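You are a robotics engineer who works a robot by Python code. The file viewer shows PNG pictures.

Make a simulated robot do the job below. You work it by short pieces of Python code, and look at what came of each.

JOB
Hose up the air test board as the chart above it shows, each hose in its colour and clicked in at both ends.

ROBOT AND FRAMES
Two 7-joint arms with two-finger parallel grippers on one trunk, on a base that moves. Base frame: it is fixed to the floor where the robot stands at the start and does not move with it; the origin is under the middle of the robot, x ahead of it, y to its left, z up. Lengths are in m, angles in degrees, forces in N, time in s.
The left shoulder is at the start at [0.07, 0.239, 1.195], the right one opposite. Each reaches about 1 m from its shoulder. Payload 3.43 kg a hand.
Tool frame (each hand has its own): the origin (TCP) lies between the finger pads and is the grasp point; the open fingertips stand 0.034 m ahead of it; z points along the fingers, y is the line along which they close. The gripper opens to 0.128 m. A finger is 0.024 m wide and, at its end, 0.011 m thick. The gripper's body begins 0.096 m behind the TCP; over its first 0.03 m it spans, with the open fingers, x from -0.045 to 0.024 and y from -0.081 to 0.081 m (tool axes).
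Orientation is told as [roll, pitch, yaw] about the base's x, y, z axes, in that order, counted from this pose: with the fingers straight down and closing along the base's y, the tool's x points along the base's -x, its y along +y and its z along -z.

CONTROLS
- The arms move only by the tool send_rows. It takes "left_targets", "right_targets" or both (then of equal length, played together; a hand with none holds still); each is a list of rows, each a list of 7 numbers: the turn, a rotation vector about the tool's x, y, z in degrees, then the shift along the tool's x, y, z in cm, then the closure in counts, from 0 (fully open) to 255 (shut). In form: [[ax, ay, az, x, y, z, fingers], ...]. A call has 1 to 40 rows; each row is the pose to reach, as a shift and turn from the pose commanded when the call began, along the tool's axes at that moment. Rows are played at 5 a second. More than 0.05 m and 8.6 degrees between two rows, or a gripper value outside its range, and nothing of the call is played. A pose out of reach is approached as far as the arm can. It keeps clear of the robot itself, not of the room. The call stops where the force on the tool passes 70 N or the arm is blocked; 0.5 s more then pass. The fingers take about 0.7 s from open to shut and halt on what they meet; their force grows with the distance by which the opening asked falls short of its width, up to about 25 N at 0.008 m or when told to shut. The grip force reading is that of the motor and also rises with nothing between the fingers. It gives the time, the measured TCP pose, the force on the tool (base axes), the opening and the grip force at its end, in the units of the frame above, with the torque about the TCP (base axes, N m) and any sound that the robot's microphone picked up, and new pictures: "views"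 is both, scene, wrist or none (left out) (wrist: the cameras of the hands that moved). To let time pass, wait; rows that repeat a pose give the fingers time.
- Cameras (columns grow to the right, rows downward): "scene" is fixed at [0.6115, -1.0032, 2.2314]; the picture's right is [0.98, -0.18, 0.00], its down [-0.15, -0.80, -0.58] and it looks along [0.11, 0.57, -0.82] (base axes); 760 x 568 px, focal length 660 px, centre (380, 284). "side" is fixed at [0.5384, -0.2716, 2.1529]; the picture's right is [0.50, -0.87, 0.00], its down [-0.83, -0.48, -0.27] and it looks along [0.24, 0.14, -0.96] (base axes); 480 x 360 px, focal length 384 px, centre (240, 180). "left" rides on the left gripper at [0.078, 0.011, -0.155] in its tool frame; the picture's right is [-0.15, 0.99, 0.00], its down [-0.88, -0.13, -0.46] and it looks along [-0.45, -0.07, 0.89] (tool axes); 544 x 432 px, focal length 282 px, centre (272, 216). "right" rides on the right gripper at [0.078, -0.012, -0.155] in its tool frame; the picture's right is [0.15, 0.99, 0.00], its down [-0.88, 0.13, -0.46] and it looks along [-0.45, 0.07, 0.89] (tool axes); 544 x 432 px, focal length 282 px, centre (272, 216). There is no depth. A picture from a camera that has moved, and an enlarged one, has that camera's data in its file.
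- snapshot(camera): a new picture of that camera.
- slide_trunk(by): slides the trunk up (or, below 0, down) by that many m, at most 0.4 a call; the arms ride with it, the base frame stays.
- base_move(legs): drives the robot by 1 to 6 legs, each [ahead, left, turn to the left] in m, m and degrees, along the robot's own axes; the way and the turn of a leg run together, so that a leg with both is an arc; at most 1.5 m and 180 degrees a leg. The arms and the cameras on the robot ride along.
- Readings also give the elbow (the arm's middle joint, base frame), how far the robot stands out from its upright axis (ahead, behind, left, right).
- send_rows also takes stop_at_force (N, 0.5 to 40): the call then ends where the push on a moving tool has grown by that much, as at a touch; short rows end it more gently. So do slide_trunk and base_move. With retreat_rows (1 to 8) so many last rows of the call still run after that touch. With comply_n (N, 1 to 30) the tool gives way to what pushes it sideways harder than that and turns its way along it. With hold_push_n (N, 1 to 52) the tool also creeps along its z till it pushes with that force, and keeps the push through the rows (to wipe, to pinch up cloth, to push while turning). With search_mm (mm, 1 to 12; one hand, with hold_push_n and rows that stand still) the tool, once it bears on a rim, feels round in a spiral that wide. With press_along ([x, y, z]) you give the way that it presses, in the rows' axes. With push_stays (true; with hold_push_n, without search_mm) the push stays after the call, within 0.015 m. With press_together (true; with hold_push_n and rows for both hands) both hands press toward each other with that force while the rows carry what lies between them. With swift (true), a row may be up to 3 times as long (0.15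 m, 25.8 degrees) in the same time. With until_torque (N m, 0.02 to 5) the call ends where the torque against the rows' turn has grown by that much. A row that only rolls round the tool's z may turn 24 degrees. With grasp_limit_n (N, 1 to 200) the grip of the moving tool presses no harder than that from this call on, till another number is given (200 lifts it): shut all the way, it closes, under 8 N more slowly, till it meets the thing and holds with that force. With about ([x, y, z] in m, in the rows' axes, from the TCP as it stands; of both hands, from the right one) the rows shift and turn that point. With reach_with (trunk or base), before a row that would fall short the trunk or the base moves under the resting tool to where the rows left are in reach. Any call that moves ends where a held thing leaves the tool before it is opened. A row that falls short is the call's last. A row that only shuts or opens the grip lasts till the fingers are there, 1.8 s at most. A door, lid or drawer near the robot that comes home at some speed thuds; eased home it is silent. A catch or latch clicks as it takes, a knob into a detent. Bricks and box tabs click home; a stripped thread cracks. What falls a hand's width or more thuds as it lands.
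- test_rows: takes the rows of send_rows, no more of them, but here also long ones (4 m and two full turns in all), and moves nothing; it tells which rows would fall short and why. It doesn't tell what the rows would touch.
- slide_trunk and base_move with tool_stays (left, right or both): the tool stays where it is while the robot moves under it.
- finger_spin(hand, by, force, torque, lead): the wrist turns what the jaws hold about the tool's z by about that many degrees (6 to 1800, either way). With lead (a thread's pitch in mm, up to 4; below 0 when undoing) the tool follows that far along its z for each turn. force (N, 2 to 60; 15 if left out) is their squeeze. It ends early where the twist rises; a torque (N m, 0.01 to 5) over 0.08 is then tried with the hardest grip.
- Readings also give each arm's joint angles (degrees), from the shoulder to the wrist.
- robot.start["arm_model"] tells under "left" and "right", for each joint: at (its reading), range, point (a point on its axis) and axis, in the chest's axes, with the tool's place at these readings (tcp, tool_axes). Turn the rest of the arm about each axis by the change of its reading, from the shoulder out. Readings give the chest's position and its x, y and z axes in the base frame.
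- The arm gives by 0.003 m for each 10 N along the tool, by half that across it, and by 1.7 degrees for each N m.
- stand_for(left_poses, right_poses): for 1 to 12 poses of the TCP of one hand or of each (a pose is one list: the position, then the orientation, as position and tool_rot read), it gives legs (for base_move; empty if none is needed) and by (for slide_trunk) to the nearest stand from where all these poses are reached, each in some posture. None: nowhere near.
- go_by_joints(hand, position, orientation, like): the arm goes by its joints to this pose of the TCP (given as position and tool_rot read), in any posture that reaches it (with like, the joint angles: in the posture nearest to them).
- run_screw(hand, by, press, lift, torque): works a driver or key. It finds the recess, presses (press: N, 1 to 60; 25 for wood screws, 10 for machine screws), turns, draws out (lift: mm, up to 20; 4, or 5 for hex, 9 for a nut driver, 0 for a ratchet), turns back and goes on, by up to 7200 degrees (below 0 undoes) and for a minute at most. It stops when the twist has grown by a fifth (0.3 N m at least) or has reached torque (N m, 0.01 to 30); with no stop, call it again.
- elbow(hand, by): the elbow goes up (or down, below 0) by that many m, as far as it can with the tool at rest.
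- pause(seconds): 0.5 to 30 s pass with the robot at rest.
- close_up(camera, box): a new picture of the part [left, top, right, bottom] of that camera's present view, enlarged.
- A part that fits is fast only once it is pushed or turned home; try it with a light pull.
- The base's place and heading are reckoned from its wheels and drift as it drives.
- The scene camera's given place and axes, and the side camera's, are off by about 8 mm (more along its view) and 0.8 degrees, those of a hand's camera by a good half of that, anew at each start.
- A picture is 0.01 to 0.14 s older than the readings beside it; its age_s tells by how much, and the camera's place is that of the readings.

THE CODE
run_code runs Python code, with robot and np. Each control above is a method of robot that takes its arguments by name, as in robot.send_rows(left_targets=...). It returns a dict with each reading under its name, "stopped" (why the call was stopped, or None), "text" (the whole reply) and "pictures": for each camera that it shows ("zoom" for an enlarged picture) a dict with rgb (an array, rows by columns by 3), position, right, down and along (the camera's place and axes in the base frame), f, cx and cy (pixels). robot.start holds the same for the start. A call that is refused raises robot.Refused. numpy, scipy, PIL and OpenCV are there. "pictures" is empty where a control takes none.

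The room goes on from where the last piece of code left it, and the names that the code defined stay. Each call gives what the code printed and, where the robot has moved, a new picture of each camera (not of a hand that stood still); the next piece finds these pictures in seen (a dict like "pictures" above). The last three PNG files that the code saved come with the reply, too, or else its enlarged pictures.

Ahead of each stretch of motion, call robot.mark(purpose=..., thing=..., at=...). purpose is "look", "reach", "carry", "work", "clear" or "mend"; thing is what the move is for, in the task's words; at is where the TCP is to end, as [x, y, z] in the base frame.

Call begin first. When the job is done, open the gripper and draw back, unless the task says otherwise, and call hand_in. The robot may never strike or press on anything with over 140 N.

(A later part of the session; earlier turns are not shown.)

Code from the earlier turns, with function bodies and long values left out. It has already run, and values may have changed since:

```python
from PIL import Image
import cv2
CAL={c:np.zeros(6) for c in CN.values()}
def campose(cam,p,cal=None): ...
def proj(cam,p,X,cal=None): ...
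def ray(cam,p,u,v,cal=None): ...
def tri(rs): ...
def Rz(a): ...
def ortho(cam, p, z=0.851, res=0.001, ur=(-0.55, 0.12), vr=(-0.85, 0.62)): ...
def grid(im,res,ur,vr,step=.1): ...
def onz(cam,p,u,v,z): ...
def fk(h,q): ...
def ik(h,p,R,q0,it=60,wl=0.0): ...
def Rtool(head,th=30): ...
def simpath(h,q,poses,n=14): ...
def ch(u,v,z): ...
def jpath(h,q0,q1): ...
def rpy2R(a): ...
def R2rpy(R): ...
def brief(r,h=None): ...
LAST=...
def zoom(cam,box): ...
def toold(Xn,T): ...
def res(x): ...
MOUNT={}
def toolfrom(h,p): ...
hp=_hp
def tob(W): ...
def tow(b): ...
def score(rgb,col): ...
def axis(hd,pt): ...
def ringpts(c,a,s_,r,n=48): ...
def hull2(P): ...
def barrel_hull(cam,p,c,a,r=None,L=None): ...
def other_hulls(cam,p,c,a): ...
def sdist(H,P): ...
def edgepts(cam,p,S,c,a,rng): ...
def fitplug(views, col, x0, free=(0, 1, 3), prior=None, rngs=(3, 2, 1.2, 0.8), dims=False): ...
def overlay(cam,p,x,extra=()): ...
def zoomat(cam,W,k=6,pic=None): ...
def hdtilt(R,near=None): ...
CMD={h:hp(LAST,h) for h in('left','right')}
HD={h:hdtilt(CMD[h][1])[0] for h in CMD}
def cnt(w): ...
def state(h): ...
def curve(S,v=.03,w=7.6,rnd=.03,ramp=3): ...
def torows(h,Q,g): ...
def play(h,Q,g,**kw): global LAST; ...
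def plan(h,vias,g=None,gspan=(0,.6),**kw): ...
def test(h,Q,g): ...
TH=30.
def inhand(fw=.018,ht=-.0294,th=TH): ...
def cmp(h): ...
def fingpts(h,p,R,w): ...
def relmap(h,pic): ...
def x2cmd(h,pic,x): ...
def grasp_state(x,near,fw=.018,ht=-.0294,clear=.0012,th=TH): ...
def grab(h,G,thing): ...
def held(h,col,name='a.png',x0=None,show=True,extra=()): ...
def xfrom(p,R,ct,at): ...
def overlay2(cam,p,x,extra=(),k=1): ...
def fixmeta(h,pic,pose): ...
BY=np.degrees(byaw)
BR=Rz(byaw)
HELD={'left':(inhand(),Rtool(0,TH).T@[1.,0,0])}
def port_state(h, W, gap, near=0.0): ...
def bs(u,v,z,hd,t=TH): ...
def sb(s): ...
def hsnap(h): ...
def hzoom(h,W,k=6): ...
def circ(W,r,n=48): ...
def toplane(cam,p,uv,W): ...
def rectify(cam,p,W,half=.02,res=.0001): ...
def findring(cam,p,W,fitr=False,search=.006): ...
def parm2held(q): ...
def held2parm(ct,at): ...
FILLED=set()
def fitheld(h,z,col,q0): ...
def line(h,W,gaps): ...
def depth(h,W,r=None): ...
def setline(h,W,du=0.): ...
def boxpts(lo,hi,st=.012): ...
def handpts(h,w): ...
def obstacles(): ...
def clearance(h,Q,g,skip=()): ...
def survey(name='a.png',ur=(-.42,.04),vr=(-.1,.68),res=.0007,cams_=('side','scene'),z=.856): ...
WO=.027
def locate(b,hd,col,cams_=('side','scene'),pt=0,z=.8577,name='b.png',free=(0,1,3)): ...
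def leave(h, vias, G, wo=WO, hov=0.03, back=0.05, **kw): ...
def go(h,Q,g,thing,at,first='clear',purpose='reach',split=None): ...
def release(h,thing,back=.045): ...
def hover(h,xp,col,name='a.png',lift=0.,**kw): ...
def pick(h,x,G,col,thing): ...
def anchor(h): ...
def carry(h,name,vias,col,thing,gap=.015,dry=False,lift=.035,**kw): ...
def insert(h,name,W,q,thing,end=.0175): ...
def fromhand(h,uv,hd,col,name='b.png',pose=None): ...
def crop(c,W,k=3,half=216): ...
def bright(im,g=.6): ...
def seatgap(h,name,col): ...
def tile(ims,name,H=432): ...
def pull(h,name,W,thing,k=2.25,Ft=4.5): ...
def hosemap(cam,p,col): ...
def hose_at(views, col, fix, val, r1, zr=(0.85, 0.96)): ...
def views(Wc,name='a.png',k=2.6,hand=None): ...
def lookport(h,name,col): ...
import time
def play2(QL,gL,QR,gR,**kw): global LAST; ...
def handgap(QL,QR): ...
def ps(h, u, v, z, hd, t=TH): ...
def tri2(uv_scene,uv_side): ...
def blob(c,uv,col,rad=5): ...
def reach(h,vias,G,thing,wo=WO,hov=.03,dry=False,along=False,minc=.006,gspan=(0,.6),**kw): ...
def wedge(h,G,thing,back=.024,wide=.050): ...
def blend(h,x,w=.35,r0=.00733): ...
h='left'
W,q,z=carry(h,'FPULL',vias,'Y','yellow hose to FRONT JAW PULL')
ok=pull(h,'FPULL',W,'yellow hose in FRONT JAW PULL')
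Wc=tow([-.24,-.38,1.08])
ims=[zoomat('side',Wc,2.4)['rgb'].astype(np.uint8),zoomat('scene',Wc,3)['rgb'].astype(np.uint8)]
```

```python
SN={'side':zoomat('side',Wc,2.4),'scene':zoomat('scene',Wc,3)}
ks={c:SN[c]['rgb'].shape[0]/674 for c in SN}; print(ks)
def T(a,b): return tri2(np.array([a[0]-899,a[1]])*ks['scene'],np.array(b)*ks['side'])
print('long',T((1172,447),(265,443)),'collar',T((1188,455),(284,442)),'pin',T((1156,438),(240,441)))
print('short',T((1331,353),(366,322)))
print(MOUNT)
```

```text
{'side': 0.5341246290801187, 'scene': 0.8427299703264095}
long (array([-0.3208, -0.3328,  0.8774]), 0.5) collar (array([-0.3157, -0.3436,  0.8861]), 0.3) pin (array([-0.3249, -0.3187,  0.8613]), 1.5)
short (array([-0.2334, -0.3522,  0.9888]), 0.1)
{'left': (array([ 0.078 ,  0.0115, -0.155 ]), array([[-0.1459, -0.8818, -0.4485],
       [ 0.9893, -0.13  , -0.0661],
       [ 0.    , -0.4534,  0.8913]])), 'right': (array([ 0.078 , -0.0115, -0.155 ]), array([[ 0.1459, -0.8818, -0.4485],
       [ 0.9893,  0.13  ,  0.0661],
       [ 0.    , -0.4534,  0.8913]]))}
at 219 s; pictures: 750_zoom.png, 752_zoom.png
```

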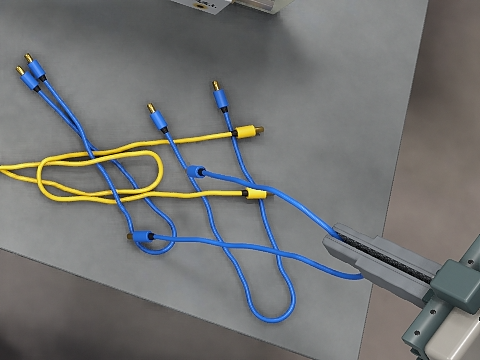

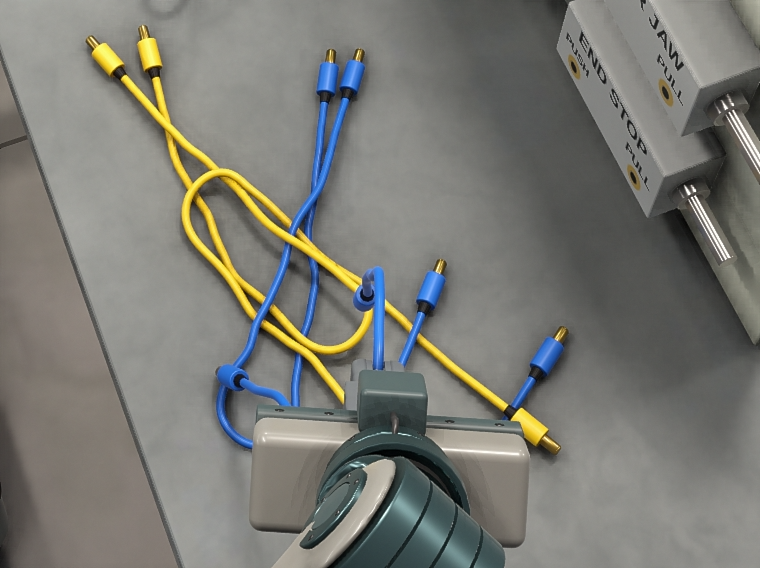

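```python
xl,i=fitplug([('side',zoomat('side',tow([-.3208,-.3328,.8774])),1),('scene',zoomat('scene',tow([-.3208,-.3328,.8774])),1)],'B',[*tow([-.3208,-.3328,.8774]),110+BY,-45],free=(0,1,2,3,4),rngs=(4,3,2,1.2)); print(tob(xl[:3]),xl[3]-BY,xl[4],i)
sR=state('right'); SR=bs(-.31,-.19,1.25,0,36)
rel=Rtool(*sR[3:]).T@(xl[:3]-sR[:3]); xp=np.array([*(SR[:3]+Rtool(*SR[3:])@rel),xl[3]-65,xl[4]]); print('pred',tob(xp[:3]),xp[3]-BY)
def airgrasp(x,near,fw=.018,ht=-.027,th=TH):
    hd=near+(x[3]-near+180)%360-180; t=th+x[4]; R=Rtool(hd,t); return np.array([*(x[:3]-R@inhand(fw,ht,th)),hd,t])
G=airgrasp(xp,BY); print('G',sb(G))
QR,gR=plan('right',[sR+[0,0,.06,0,0],SR],v=.022,w=4.5,ramp=4,rnd=.05)
sL=state('left'); bk=np.r_[-CMD['left'][1][:,2],0,0]
H=G-np.r_[Rtool(*G[3:])[:,2]*.09,0,0]
Q0=np.array([sL,sL+bk*.007,sL+bk*.025])
QL=np.vstack([Q0,curve([sL+bk*.025,sL+bk*.07,bs(-.15,.16,1.14,20,15),H],v=.027)]); gL=np.full(len(QL),cnt(.034)); gL[:4]=cnt(WO)
print(len(QL),len(QR),sb(H)); clearance('left',QL,gL); clearance('right',QR,gR); print('gap',handgap(QL,QR),handgap(G[None],SR[None]))
test('left',np.vstack([QL,G]),np.r_[gL,gL[-1]]); test('right',QR,gR)
```

```text
[-0.3196 -0.3345  0.8783] 108.15449339361824 -53.70543402636089 {'n': [59, 59], 'med': 0.06689837016603609}
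pred [-0.1906 -0.1016  0.9383] 43.15449339361824
G [ -0.1825  -0.094    0.9688  43.1545 -23.7054]
23 21 [ -0.1561  -0.0693   1.0512  43.1545 -23.7054]
near: {'cyl11.0': (0.0053, 0), 'rod11.0': (0.0183, 0), 'plugFPULL': (0.0036, 1)}
near: {}
gap 0.11301043509157312 0.10402311410795936
24 rows: every row is in reach
21 rows: every row is in reach
at 219 s; pictures: scene, side, 754_zoom.png, 756_zoom.png
```

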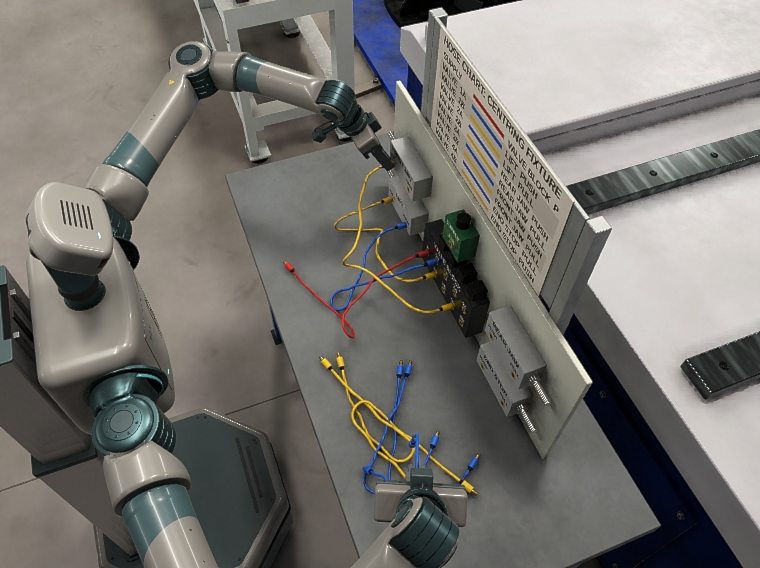

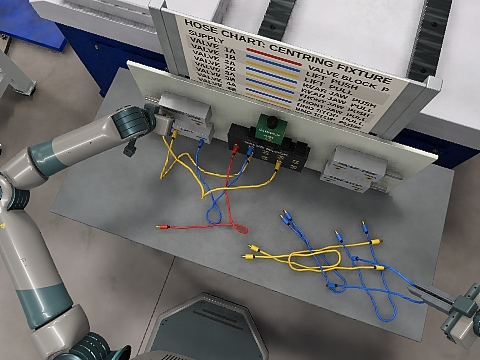

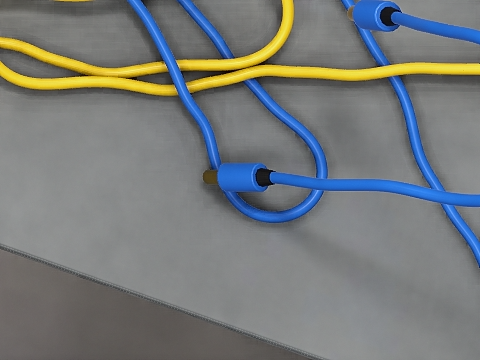

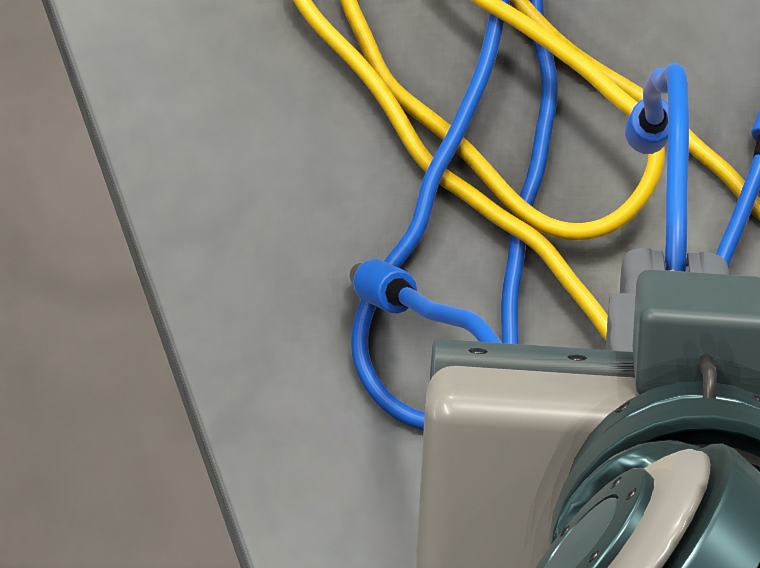

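```python
QL=np.vstack([Q0,curve([sL+bk*.025,sL+bk*.07,bs(-.17,.17,1.13,25,12)],v=.022)]); gL=np.full(len(QL),cnt(.034)); gL[:4]=cnt(WO)
robot.mark(purpose='mend',thing='blue hose: bring its plug to the left hand',at=SR[:3].tolist())
r=play2(QL,gL,QR,gR)
```

```text
21 every row is in reach
left err [1.9 1.1 0.8] F [0.3, 0.4, -0.7] w 0.0346 q [117.4, 34.4, -101.6, 105.1, 100.6, -89.3, 93.0]
right err [-2.1  1.  -0.4] F [-0.5, -0.1, -0.5] w 0.0054 q [122.5, 44.3, -74.7, 136.2, 97.7, -100.7, 92.2]
stopped None 225.3 []
at 225 s; pictures: scene, right, left, side
```

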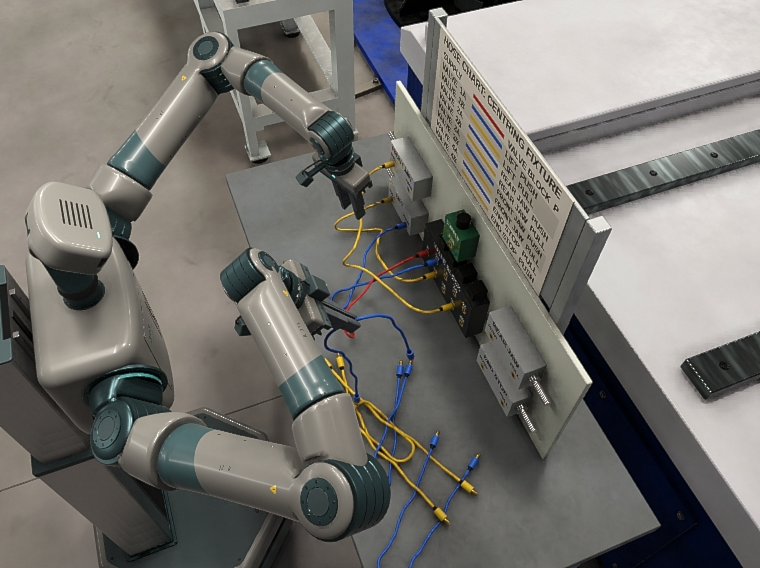

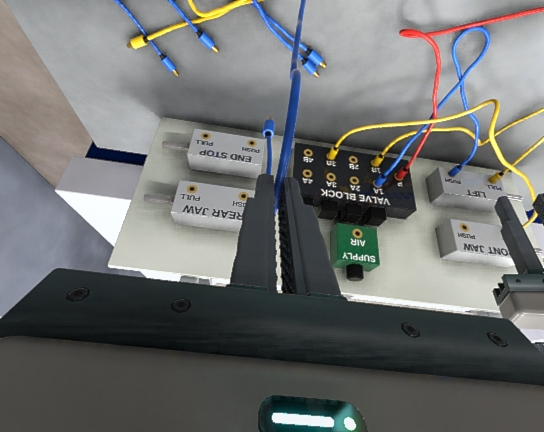

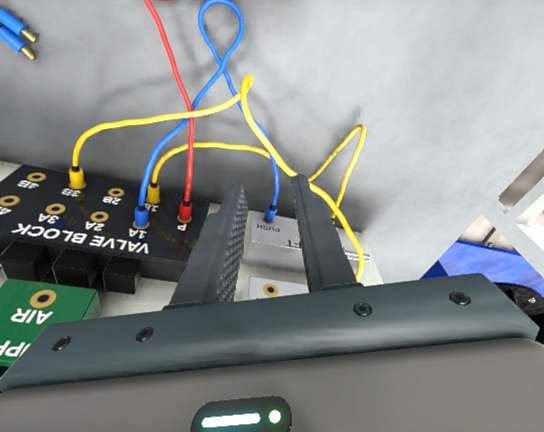

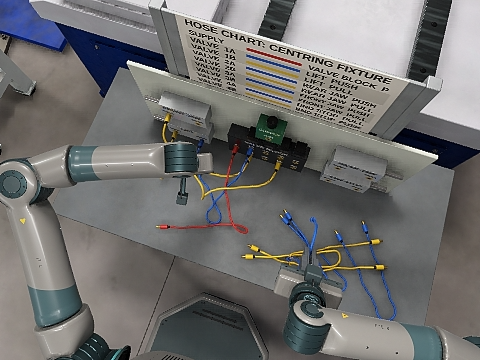

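```python
Wc=tow([-.27,-.19,1.02])
SN={'side':zoomat('side',Wc,2.6),'scene':zoomat('scene',Wc,4)}
tile([SN['side']['rgb'].astype(np.uint8),SN['scene']['rgb'].astype(np.uint8)],'a.png',700)
```

```text
at 228 s; pictures: a.png
```

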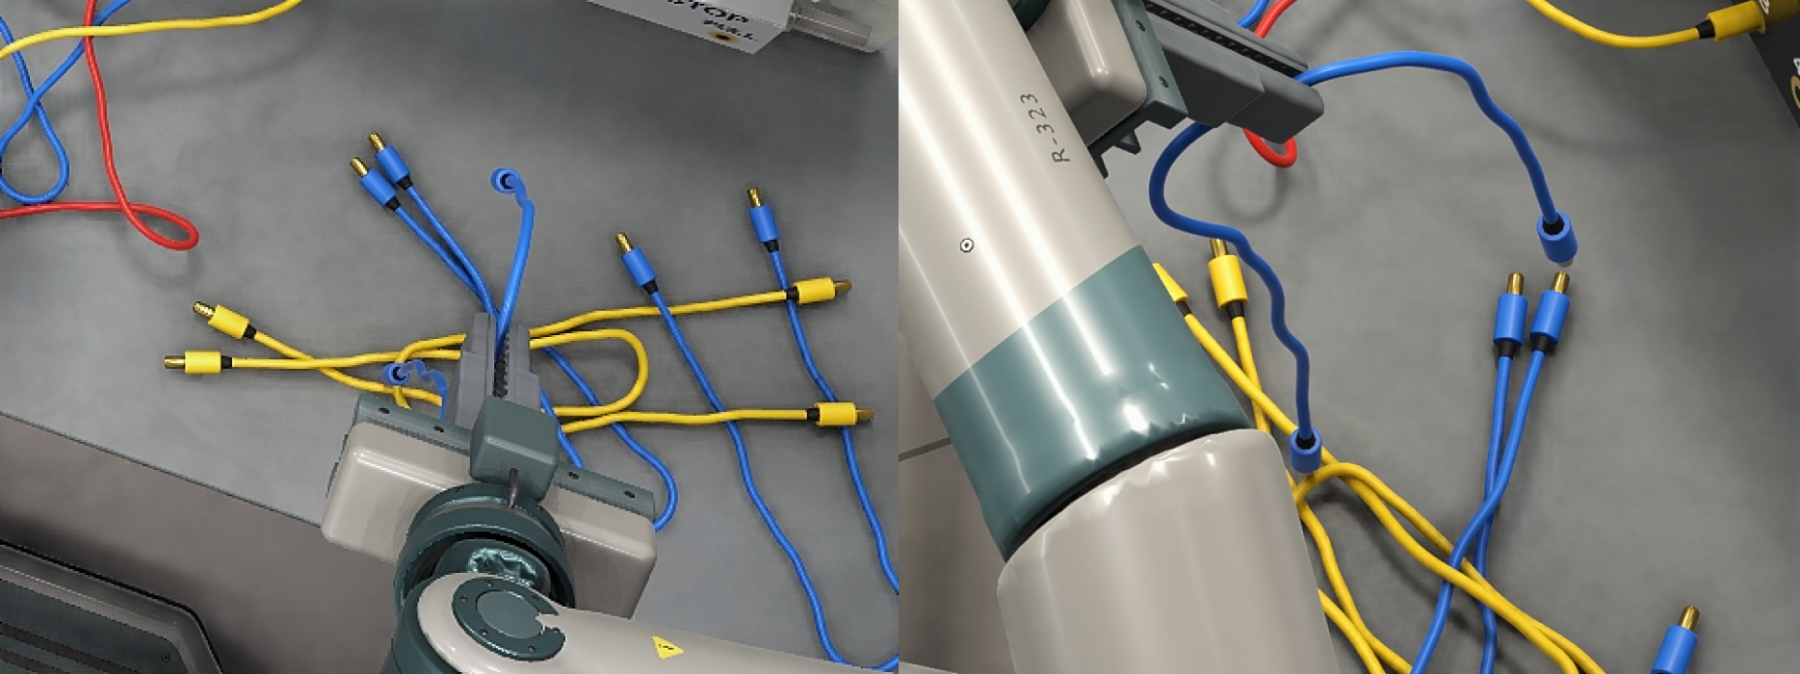

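```python
ks={c:SN[c]['rgb'].shape[0]/674 for c in SN}
a=T((1305,451),(396,373)); b=T((1557,238),(504,182)); print(a,b)
def fit3(bp,hd,pt,col='B',cams_=('side','scene'),name='a.png'):
    W0=tow(bp); vs=[(c,zoomat(c,W0),1) for c in cams_]
    x,i=fitplug(vs,col,[*W0,hd+BY,pt],free=(0,1,2,3,4),rngs=(4,3,2,1.2)); print(tob(x[:3]),round(x[3]-BY,1),round(x[4],1),'axis',(axis(x[3],x[4])@BR).round(3),i)
    ims=[]
    for c,p,w in vs:
        im=overlay(c,p,x); u=proj(c,p,x[:3]).astype(int); im=np.pad(im,((100,100),(100,100),(0,0)))[u[1]:u[1]+200,u[0]:u[0]+200]; ims.append(cv2.resize(im,None,fx=2,fy=2,interpolation=cv2.INTER_CUBIC))
    tile(ims,name,400); return x
xl=fit3(a[0],60,-80); xs=fit3(b[0],30,-75,name='b.png')
```

```text
(array([-0.2874, -0.1769,  0.8939]), 0.8) (array([-0.1748, -0.1915,  1.0469]), 0.2)
[-0.2875 -0.177   0.8946] 81.6 -85.8 axis [ 0.011  0.073 -0.997] {'n': [80, 68], 'med': 0.05221991596958474}
[-0.1743 -0.192   1.0489] 4.9 -78.2 axis [ 0.204  0.017 -0.979] {'n': [78, 68], 'med': 0.04558625452155312}
at 228 s; pictures: a.png, b.png
```

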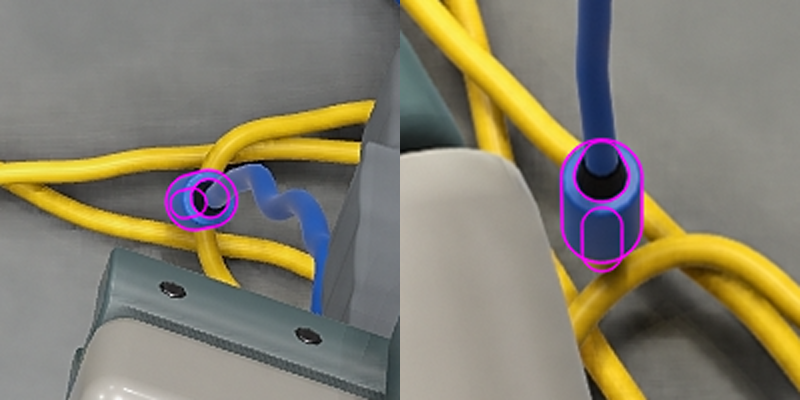

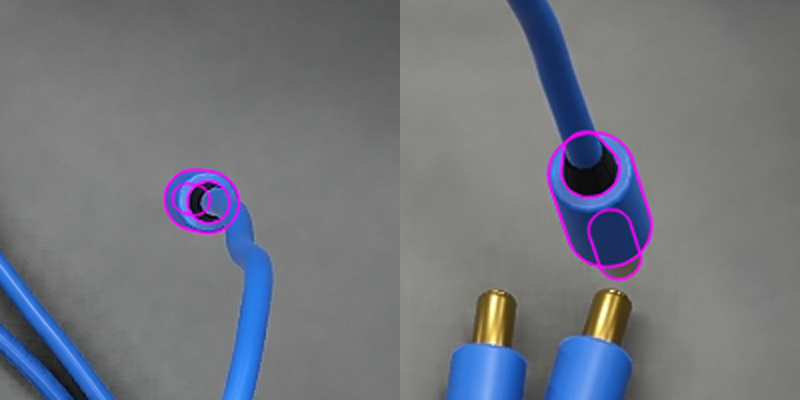

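```python
G=airgrasp(xl,BY+80); print(sb(G)); H=G-np.r_[Rtool(*G[3:])[:,2]*.045,0,0]
H2=G-np.r_[Rtool(*G[3:])[:,2]*.10,0,0]
QL,gL=plan('left',[bs(-.23,.03,1.04,60,-30),H2,H],g=cnt(.034),v=.027); clearance('left',QL,gL); print(handgap(np.vstack([QL,G]),SR[None]))
test('left',np.vstack([QL,G]),np.r_[gL,gL[-1]])
Qb=np.vstack([QL[3::4],G,curve([G,bs(-.23,-.06,.99,55,-15),bs(-.19,.04,1.03,15,30),bs(-.05,.222,1.09,0,30)],v=.06,w=15,ramp=0)]); test('left',Qb,np.full(len(Qb),200.))
print(robot.start['arm_model']['left']); print(LAST['text'])
```

```text
[ -0.2837  -0.1516   0.9145  81.6009 -55.7938]
near: {}
0.14706830854666592
18 rows: every row is in reach
17 rows: every row is in reach
{'at': [124.21, 15.9, -95.31, 46.67, -67.97, 115.12, -145.77], 'range': [[-66.0, 170.0], [-23.0, 147.0], [-147.0, 147.0], [2.0, 144.0], [-164.0, 164.0], [-115.0, 115.0], [-172.0, 172.0]], 'point': [[0.0651, 0.1642, 0.0005], [0.0651, 0.2403, 0.0005], [0.167, 0.2756, 0.0703], [0.4139, 0.3266, 0.236], [0.5069, 0.2998, 0.2935], [0.6776, 0.1835, 0.3919], [0.678, 0.1834, 0.3369]], 'axis': [[0.0, -1.0, 0.0007], [-0.5656, 0.0006, 0.8247], [-0.7931, -0.2744, -0.5437], [0.5422, 0.0885, -0.8356], [-0.746, 0.5083, -0.4303], [0.5618, 0.8272, 0.0032], [-0.0071, 0.0009, 1.0]], 'slides': [False, False, False, False, False, False, False], 'tcp': [0.6793, 0.1833, 0.1559], 'tool_axes': [[-1.0, -0.0008, -0.0071], [-0.0008, 1.0, -0.0009], [0.0071, -0.0009, -1.0]]}
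time_s: 225.3
left_position: [0.7487, 0.0098, 1.1308]
left_tool_rot: [0.3, -12.0, 35.9]
left_contact_force: [0.3, 0.4, -0.7]
left_moment: [0.01, 0.01, 0.03]
left_width: 0.0346
left_grip_force: 0.1
left_joint angles: [117.4, 34.4, -101.6, 105.1, 100.6, -89.3, 93.0]
left_elbow: [0.4935, 0.2465, 1.3581]
right_position: [0.6763, -0.3712, 1.2496]
right_tool_rot: [-0.1, -35.7, 11.3]
right_contact_force: [-0.5, -0.1, -0.5]
right_moment: [-0.02, 0.03, -0.05]
right_width: 0.0054
right_grip_force: 24.7
right_joint angles: [122.5, 44.3, -74.7, 136.2, 97.7, -100.7, 92.2]
right_elbow: [0.6242, -0.7195, 1.381]
left joints allow a turn about the tool's z of: [260.0, -80.0]
right joints allow a turn about the tool's z of: [80.0, -260.0]
trunk travel left (down, up): [-0.673, 0.267]
robot x, y, heading: [0.1866, -0.2805, 11.0]
stands out: [0.636, 0.299, 0.529, 0.593]
chest position: [0.1935, -0.2783, 1.1938]
chest axes: [[0.9812, 0.1928, -0.0038], [-0.1928, 0.9812, 0.0003], [0.0038, 0.0005, 1.0]]
at 228 s; pictures: scene, side
```

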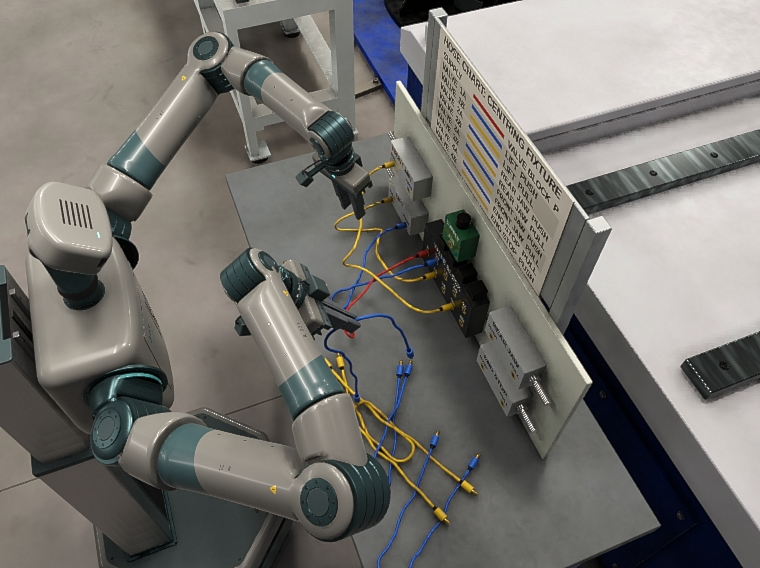

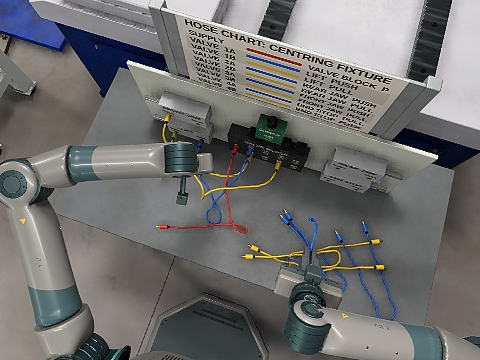

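```python
h='left'; robot.mark(purpose='reach',thing='blue hose, first plug (3A - FRONT JAW PUSH)',at=G[:3].tolist()); r=play(h,QL,gL)
time.sleep(1.0)
def airhover(h,xp,col,cams_=('side','scene'),name='a.png'):
    off=CMD[h][0]-hp(LAST,h)[0]; z=hzoom(h,xp[:3]+off)
    x0=xp[:5].copy(); x0[:3]+=off
    o=campose(h,z)[0]; d=(x0[:3]-o)/np.linalg.norm(x0[:3]-o)
    x,i=fitplug([(h,z,1)],col,x0,free=(0,1,2),prior={0:.004,1:.004,2:.004},rngs=(5,3,2))
    x,i=fitplug([(h,z,1)],col,x[:5],free=(0,1,2,3,4),prior={3:20,4:3},rngs=(1.5,1.))
    print('hand cam',tob(x[:3]),round(x[3]-BY,1),round(x[4],1),'axis',(axis(x[3],x[4])@BR).round(3),i,'diff',((x[:3]-x0[:3])@BR*1000).round(1),'along ray',round((x[:3]-x0[:3])@d*1000,1),'off',(off@BR*1000).round(1))
    z2=hzoom(h,x[:3],3); tile([overlay(h,z,x),overlay(h,z2,x)],name,500); return x,x0,d
x,x0,d=airhover(h,xl,'B')
```

```text
t 232.1 stopped None err mm [-0.1  1.7 -3.5] deg [-0.   0.3 -0.3] F(board) [ 0.   0.1 -0.7] w 0.0346 gf 0.2 q [86.1, 27.0, -104.4, 111.3, 108.5, -23.7, 146.9] ["left joints allow a turn about the tool's z of: [320.0, -70.0]"]
hand cam [-0.2852 -0.1793  0.8965] 75.1 -86.4 axis [ 0.016  0.061 -0.998] {'n': [66], 'med': 0.025129152751650483} diff [ 2.2 -0.6 -1.7] along ray 1.6 off [ 0.1 -1.7  3.5]
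at 232 s; pictures: scene, left, side, a.png
```

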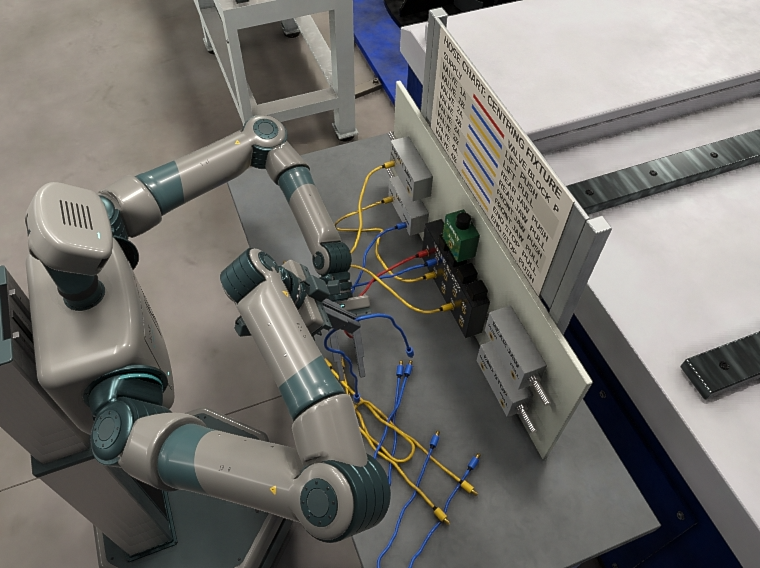

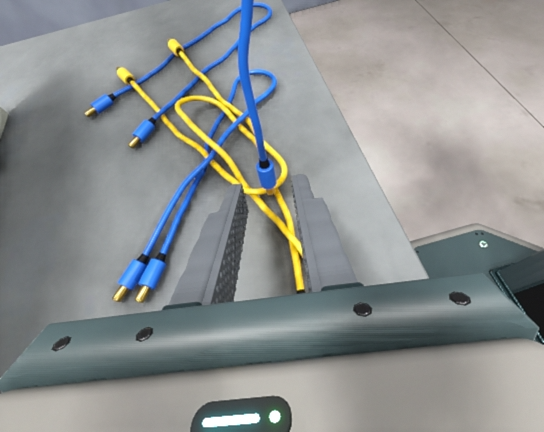

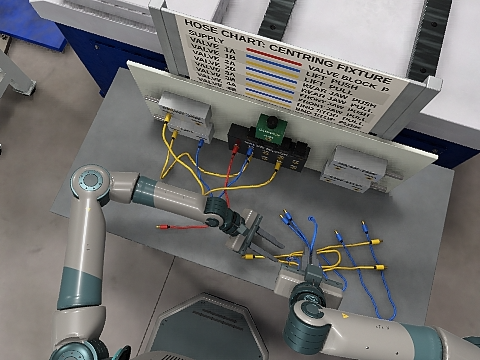

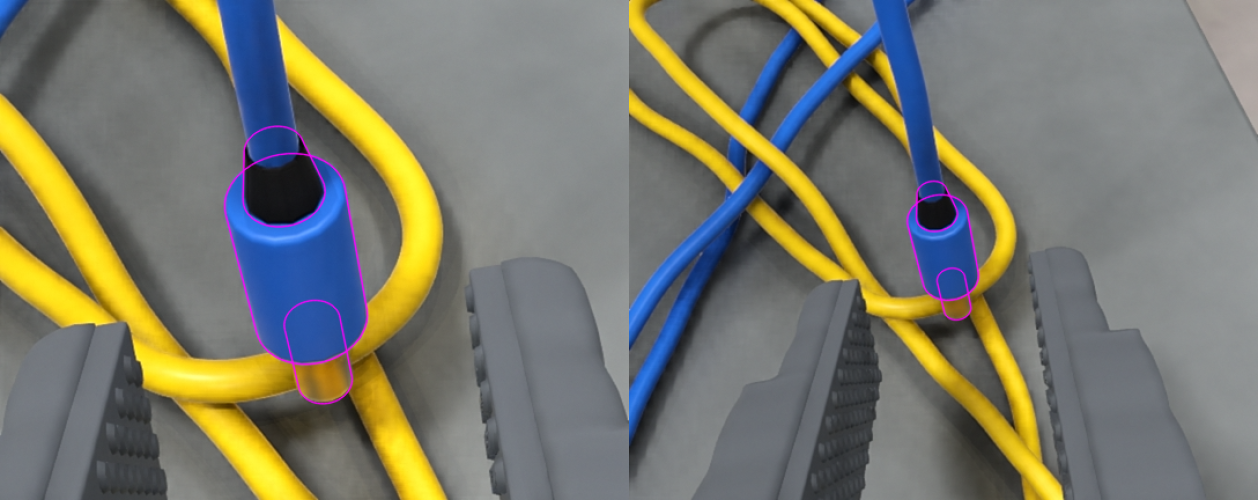

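```python
x[:3]-=d*.0006; xg=x.copy(); xg[3]=HD[h]; G=airgrasp(xg,HD[h]); print(sb(G),sb(state(h)))
q=pick(h,x,G,'B','blue hose, first plug (3A - FRONT JAW PUSH)')
```

```text
[ -0.2814  -0.1534   0.9166  81.6009 -56.3758] [ -0.2783  -0.1148   0.9398  81.6009 -55.7938]
t 234.4 stopped None err mm [-0.2  1.4 -1.2] deg [-0.   0.2 -0.4] F(board) [-0.  -0.7  0.7] w 0.0139 gf 24.7 q [84.6, 21.6, -106.2, 107.7, 105.2, -20.4, 149.7] ["left joints allow a turn about the tool's z of: [320.0, -70.0]"]
planned [ 18.  -0. -27.] [-0.4 -0. ] held [ 18.14  -0.08 -26.8 ] [0.5 1.2] {'n': 49, 'med': 0.45}
at 234 s; pictures: scene, left, side, b.png
```

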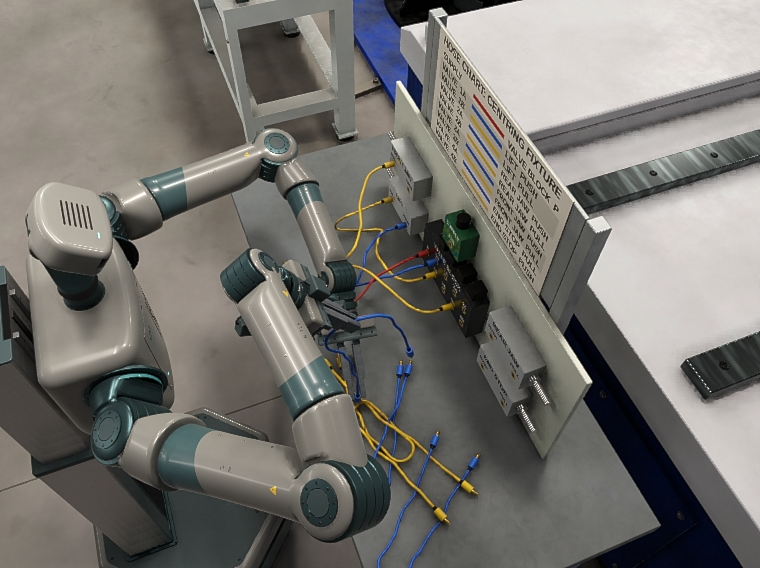

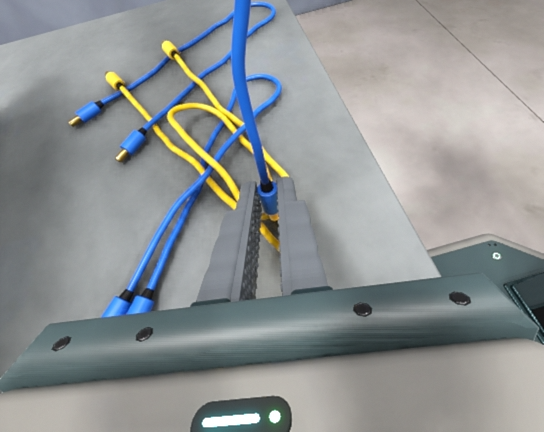

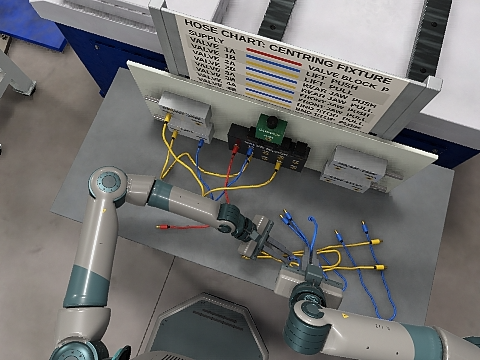

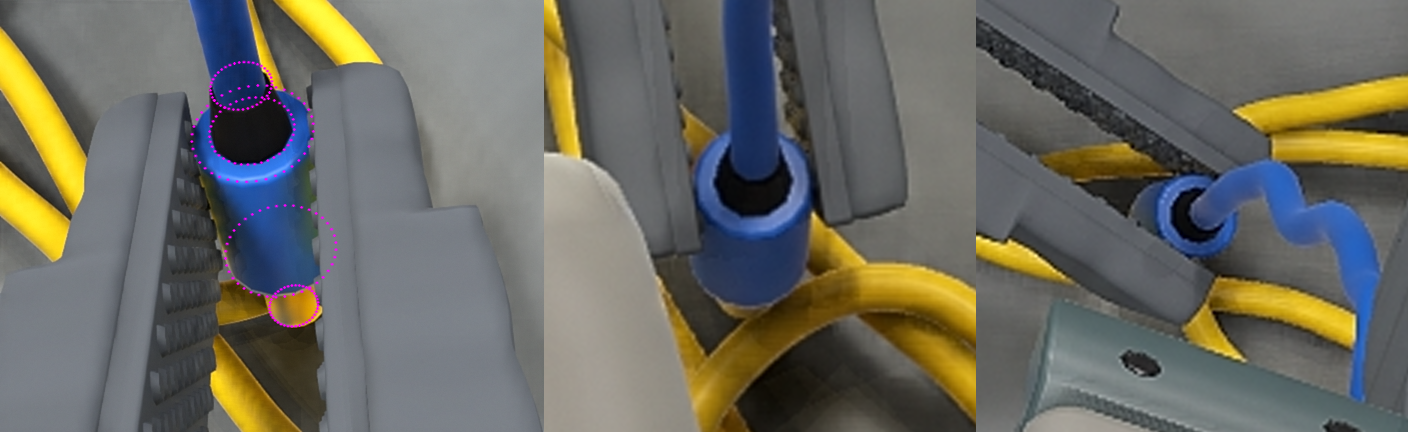

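```python
anchor('left'); sL=state('left')
QL,gL=plan('left',[sL+[0,0,.03,0,0]+np.r_[BR[:,1]*.015,0,0],bs(-.245,-.06,.985,50,-25),bs(-.225,-.005,1.01,8,20)],v=.02,w=7,ramp=3)
QR,gR=plan('right',[bs(-.25,-.215,1.17,2,33),bs(-.21,-.225,1.085,3,28),bs(-.27,-.23,.98,4,19),bs(-.33,-.235,.917,5,10)],v=.02,w=5,ramp=4,rnd=.035)
n=max(len(QL),len(QR)); f=lambda Q,i:Q[min(i,len(Q)-1)]
for i in range(0,n,2):
    a=f(QL,i); b=f(QR,i); pa=a[:3]+Rtool(*a[3:])@(HELD['left'][0]-HELD['left'][1]*.02); pb=b[:3]+Rtool(*b[3:])[:,2]*.028
    print(i,round(np.linalg.norm(pa-pb),3),round(handgap(a[None],b[None]),3),sb(a).round(2),sb(b).round(2))
test('left',QL,gL); test('right',QR,gR)
```

```text
0 0.305 0.143 [ -0.28  -0.15   0.92  81.41 -56.39] [-0.31 -0.19  1.25  0.08 35.88]
2 0.271 0.122 [ -0.28  -0.14   0.94  79.92 -54.89] [-0.3  -0.2   1.23  0.47 35.3 ]
4 0.237 0.096 [ -0.27  -0.11   0.96  71.03 -46.02] [-0.28 -0.2   1.2   1.16 34.25]
6 0.215 0.088 [ -0.26  -0.09   0.97  61.47 -36.46] [-0.25 -0.21  1.17  1.88 32.91]
8 0.201 0.079 [ -0.25  -0.07   0.98  51.94 -26.86] [-0.23 -0.22  1.14  2.39 31.03]
10 0.195 0.06 [ -0.24  -0.05   0.99  42.6  -17.08] [-0.22 -0.22  1.1   2.82 28.81]
12 0.192 0.066 [-0.24 -0.04  0.99 33.38 -7.19] [-0.22 -0.23  1.06  3.23 25.93]
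14 0.197 0.068 [-0.23 -0.03  1.   24.15  2.7 ] [-0.24 -0.23  1.03  3.56 22.95]
16 0.213 0.076 [-0.23 -0.01  1.01 14.92 12.58] [-0.26 -0.23  0.99  3.9  19.87]
18 0.234 0.088 [-0.23 -0.01  1.01  9.15 18.76] [-0.29 -0.23  0.96  4.31 16.18]
20 0.251 0.101 [-0.22 -0.01  1.01  8.   20.  ] [-0.31 -0.23  0.93  4.72 12.48]
22 0.262 0.109 [-0.22 -0.01  1.01  8.   20.  ] [-0.33 -0.23  0.92  4.95 10.41]
20 rows: every row is in reach
24 rows: every row is in reach
at 234 s; pictures: scene, side
```

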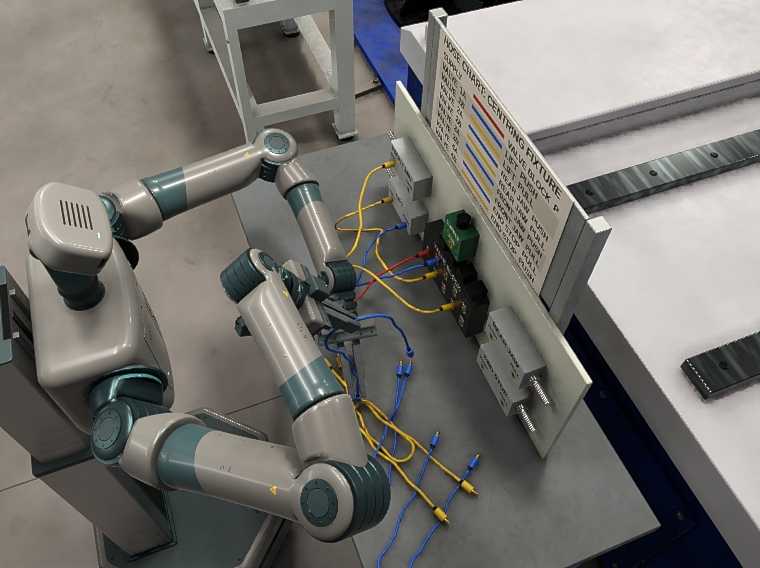

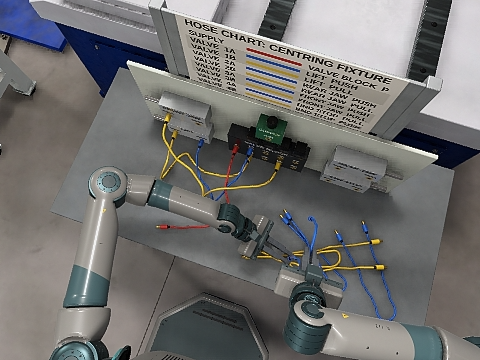

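```python
QL,gL=plan('left',[sL+[0,0,.03,0,0]+np.r_[BR[:,1]*.02,0,0],bs(-.245,-.025,.995,52,-27),bs(-.225,.005,1.015,8,20)],v=.022,w=7,ramp=3)
QR=np.vstack([state('right'),QR]); gR=np.r_[gR[0],gR]
print(handgap(QL,QR))
robot.mark(purpose='mend',thing='blue hose: lay its second plug on the bench',at=QR[-1,:3].tolist())
r=play2(QL,gL,QR,gR)
```

```text
0.08269894206884262
25 every row is in reach
left err [-0.3 -1.   1.7] F [-0.7, -0.2, -0.5] w 0.0136 q [113.9, 14.2, -109.8, 116.7, 85.5, -74.4, 110.1]
right err [-1.7 -0.9  0. ] F [0.1, 0.9, -1.0] w 0.0054 q [87.1, 54.2, -95.5, 140.7, 72.7, -84.9, 82.5]
stopped None 240.3 []
at 240 s; pictures: scene, right, left, side
```

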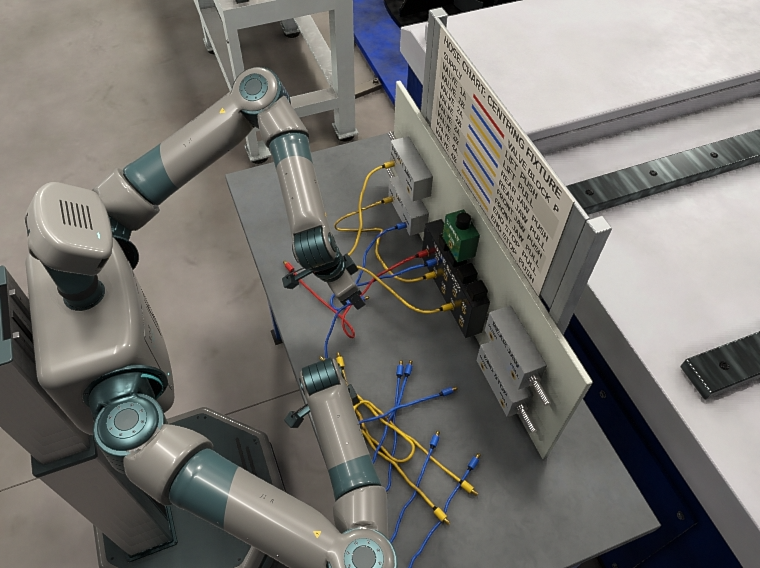

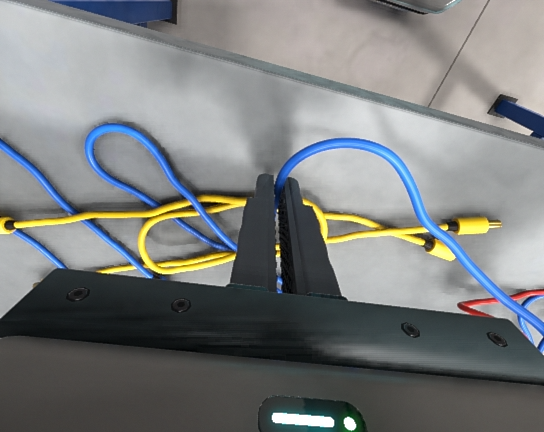

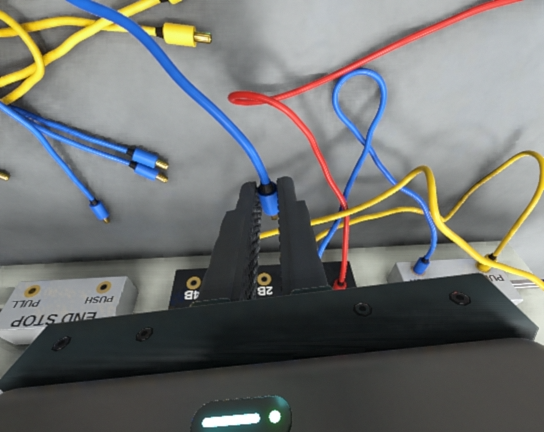

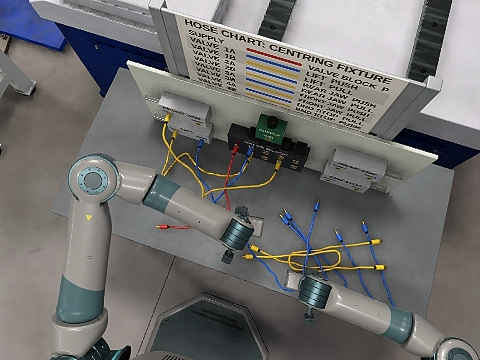

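```python
h='right'
pic=robot.snapshot(camera='side')['pictures']['side']; b=tob(onz('side',pic,317,205,.858)); print(b)
xp=locate(b[:2],3,'B'); G=grasp_state(xp,BY); print(sb(G))
sR=state(h); Q0=np.array([sR,sR+[0,0,.004,0,0],sR+[0,0,.016,0,0]])
Q=np.vstack([Q0,curve([Q0[-1],sR+[0,0,.05,0,0]+np.r_[BR[:,0]*.01,0,0],G+np.r_[-BR[:,0]*.04,0,0]+[0,0,.075,0,-4],G+[0,0,.03,0,0]],v=.027,ramp=2)]); g=np.full(len(Q),cnt(WO))
clearance(h,np.vstack([Q,G]),np.r_[g,g[-1]]); print(handgap(state('left')[None],np.vstack([Q,G]))); t=test(h,np.vstack([Q,G]),np.r_[g,g[-1]]); assert 'every row' in t
robot.mark(purpose='reach',thing='blue hose, second plug (3A - FRONT JAW PUSH)',at=G[:3].tolist()); r=play(h,Q,g)
```

```text
[-0.0768 -0.2182  0.858 ]
plug [-0.0832 -0.2196  0.8577] 1.0 0.0 {'n': [68, 68], 'med': 0.2471579053464091}
[-0.1012 -0.2199  0.8871  1.009  30.    ]
near: {}
0.08750279955364428
16 rows: every row is in reach
t 249.7 stopped None err mm [-0.  -1.5  0.1] deg [-0.2  0.4 -0.1] F(board) [-0.7 -0.4  0.1] w 0.0272 gf 0.0 q [85.2, 44.6, -94.0, 112.6, 55.2, -74.4, 73.0] ["right joints allow a turn about the tool's z of: [150.0, -270.0]"]
at 250 s; pictures: scene, right, side, b.png
```

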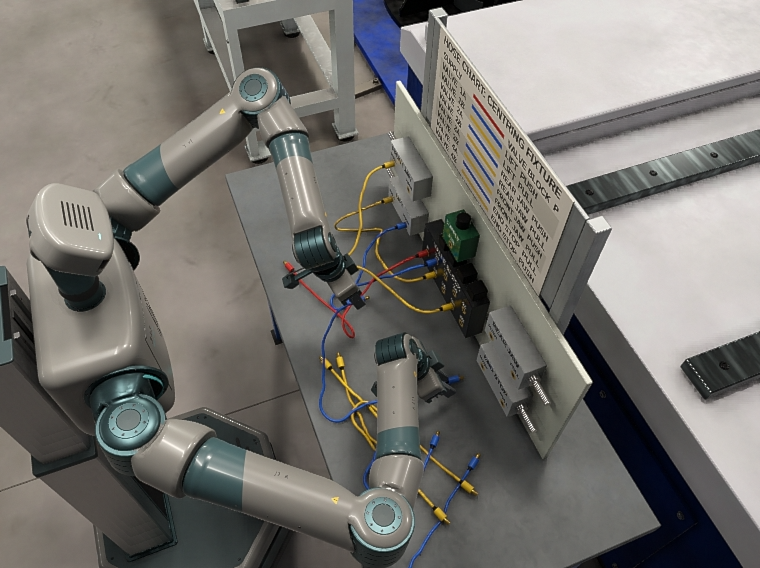

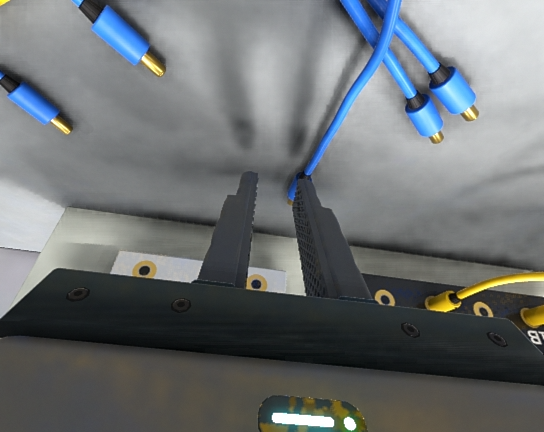

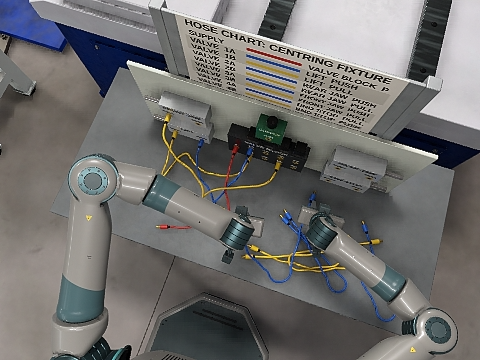

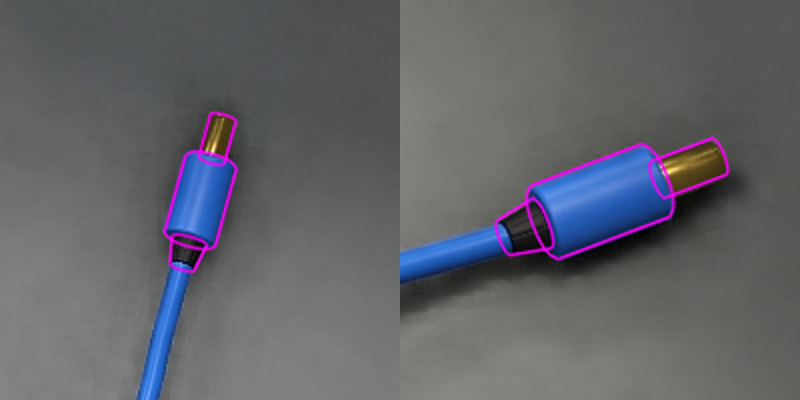

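```python
pic=robot.snapshot(camera='side')['pictures']['side']; b=tob(onz('side',pic,312,197,.858)); print(b)
xp=locate(b[:2],-12,'B'); G=grasp_state(xp,BY); print(sb(G))
Image.fromarray(hzoom(h,xp[:3],3)['rgb'].astype(np.uint8)).save('a.png')
```

```text
[-0.0552 -0.1941  0.858 ]
plug [-0.0572 -0.1968  0.8577] -4.5 0.0 {'n': [59, 62], 'med': 0.25903492268270956}
[-0.0751 -0.1954  0.8871 -4.4742 30.    ]
at 250 s; pictures: b.png, a.png
```

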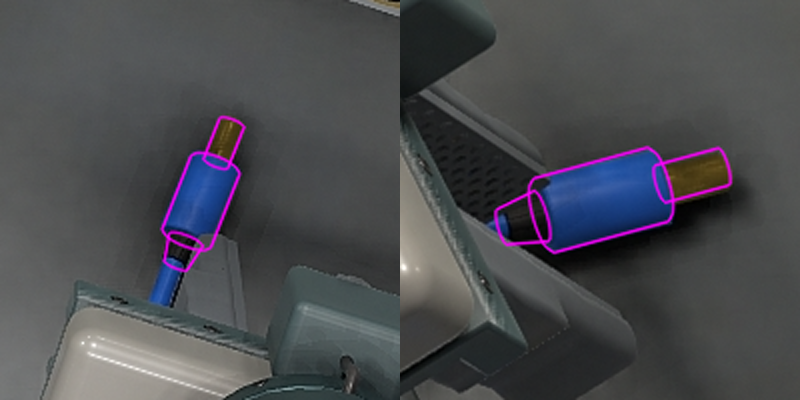

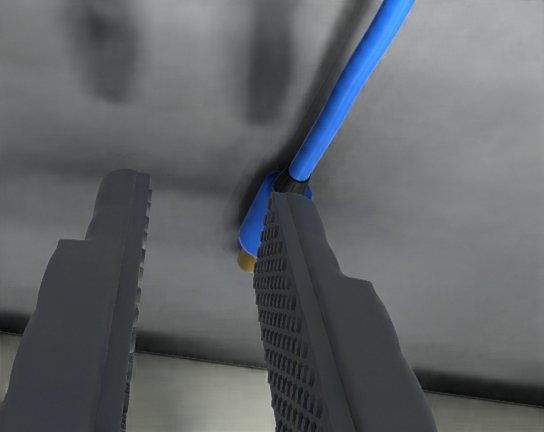

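```python
print(CAL)
Q,g=plan(h,[G+[0,0,.022,0,0]],v=.02,ramp=1); clearance(h,np.vstack([Q,G]),np.r_[g,g[-1]]); print(handgap(state('left')[None],G[None]))
r=play(h,Q,g); x,G=hover(h,xp,'B')
```

```text
{'scene': array([ 0.0067, -0.0067,  0.0042,  0.0079,  0.0051, -0.0117]), 'side': array([-0.0018, -0.0012,  0.0002,  0.0034, -0.0026,  0.0022]), 'left': array([ 0.0029, -0.0011, -0.0025, -0.0071, -0.0052,  0.0083]), 'right': array([-0.0043,  0.0018,  0.0002, -0.0029,  0.0083, -0.0017])}
near: {}
0.07358953911523708
t 250.8 stopped None err mm [-1.3  0.3  0.6] deg [-0.2 -0.1  0.1] F(board) [-0.6  0.5 -0.7] w 0.0272 gf 0.1 q [84.9, 38.5, -94.6, 107.0, 53.9, -76.4, 78.6] ["right joints allow a turn about the tool's z of: [170.0, -270.0]"]
plug [-0.0554 -0.1975  0.8575] -5.8 -1.8 r 7.4 {'n': [67], 'med': 0.02031278181701128} move [  2.7  -0.4 -21.7] [-1.3 -1.8]
at 251 s; pictures: scene, right, side, a.png
```

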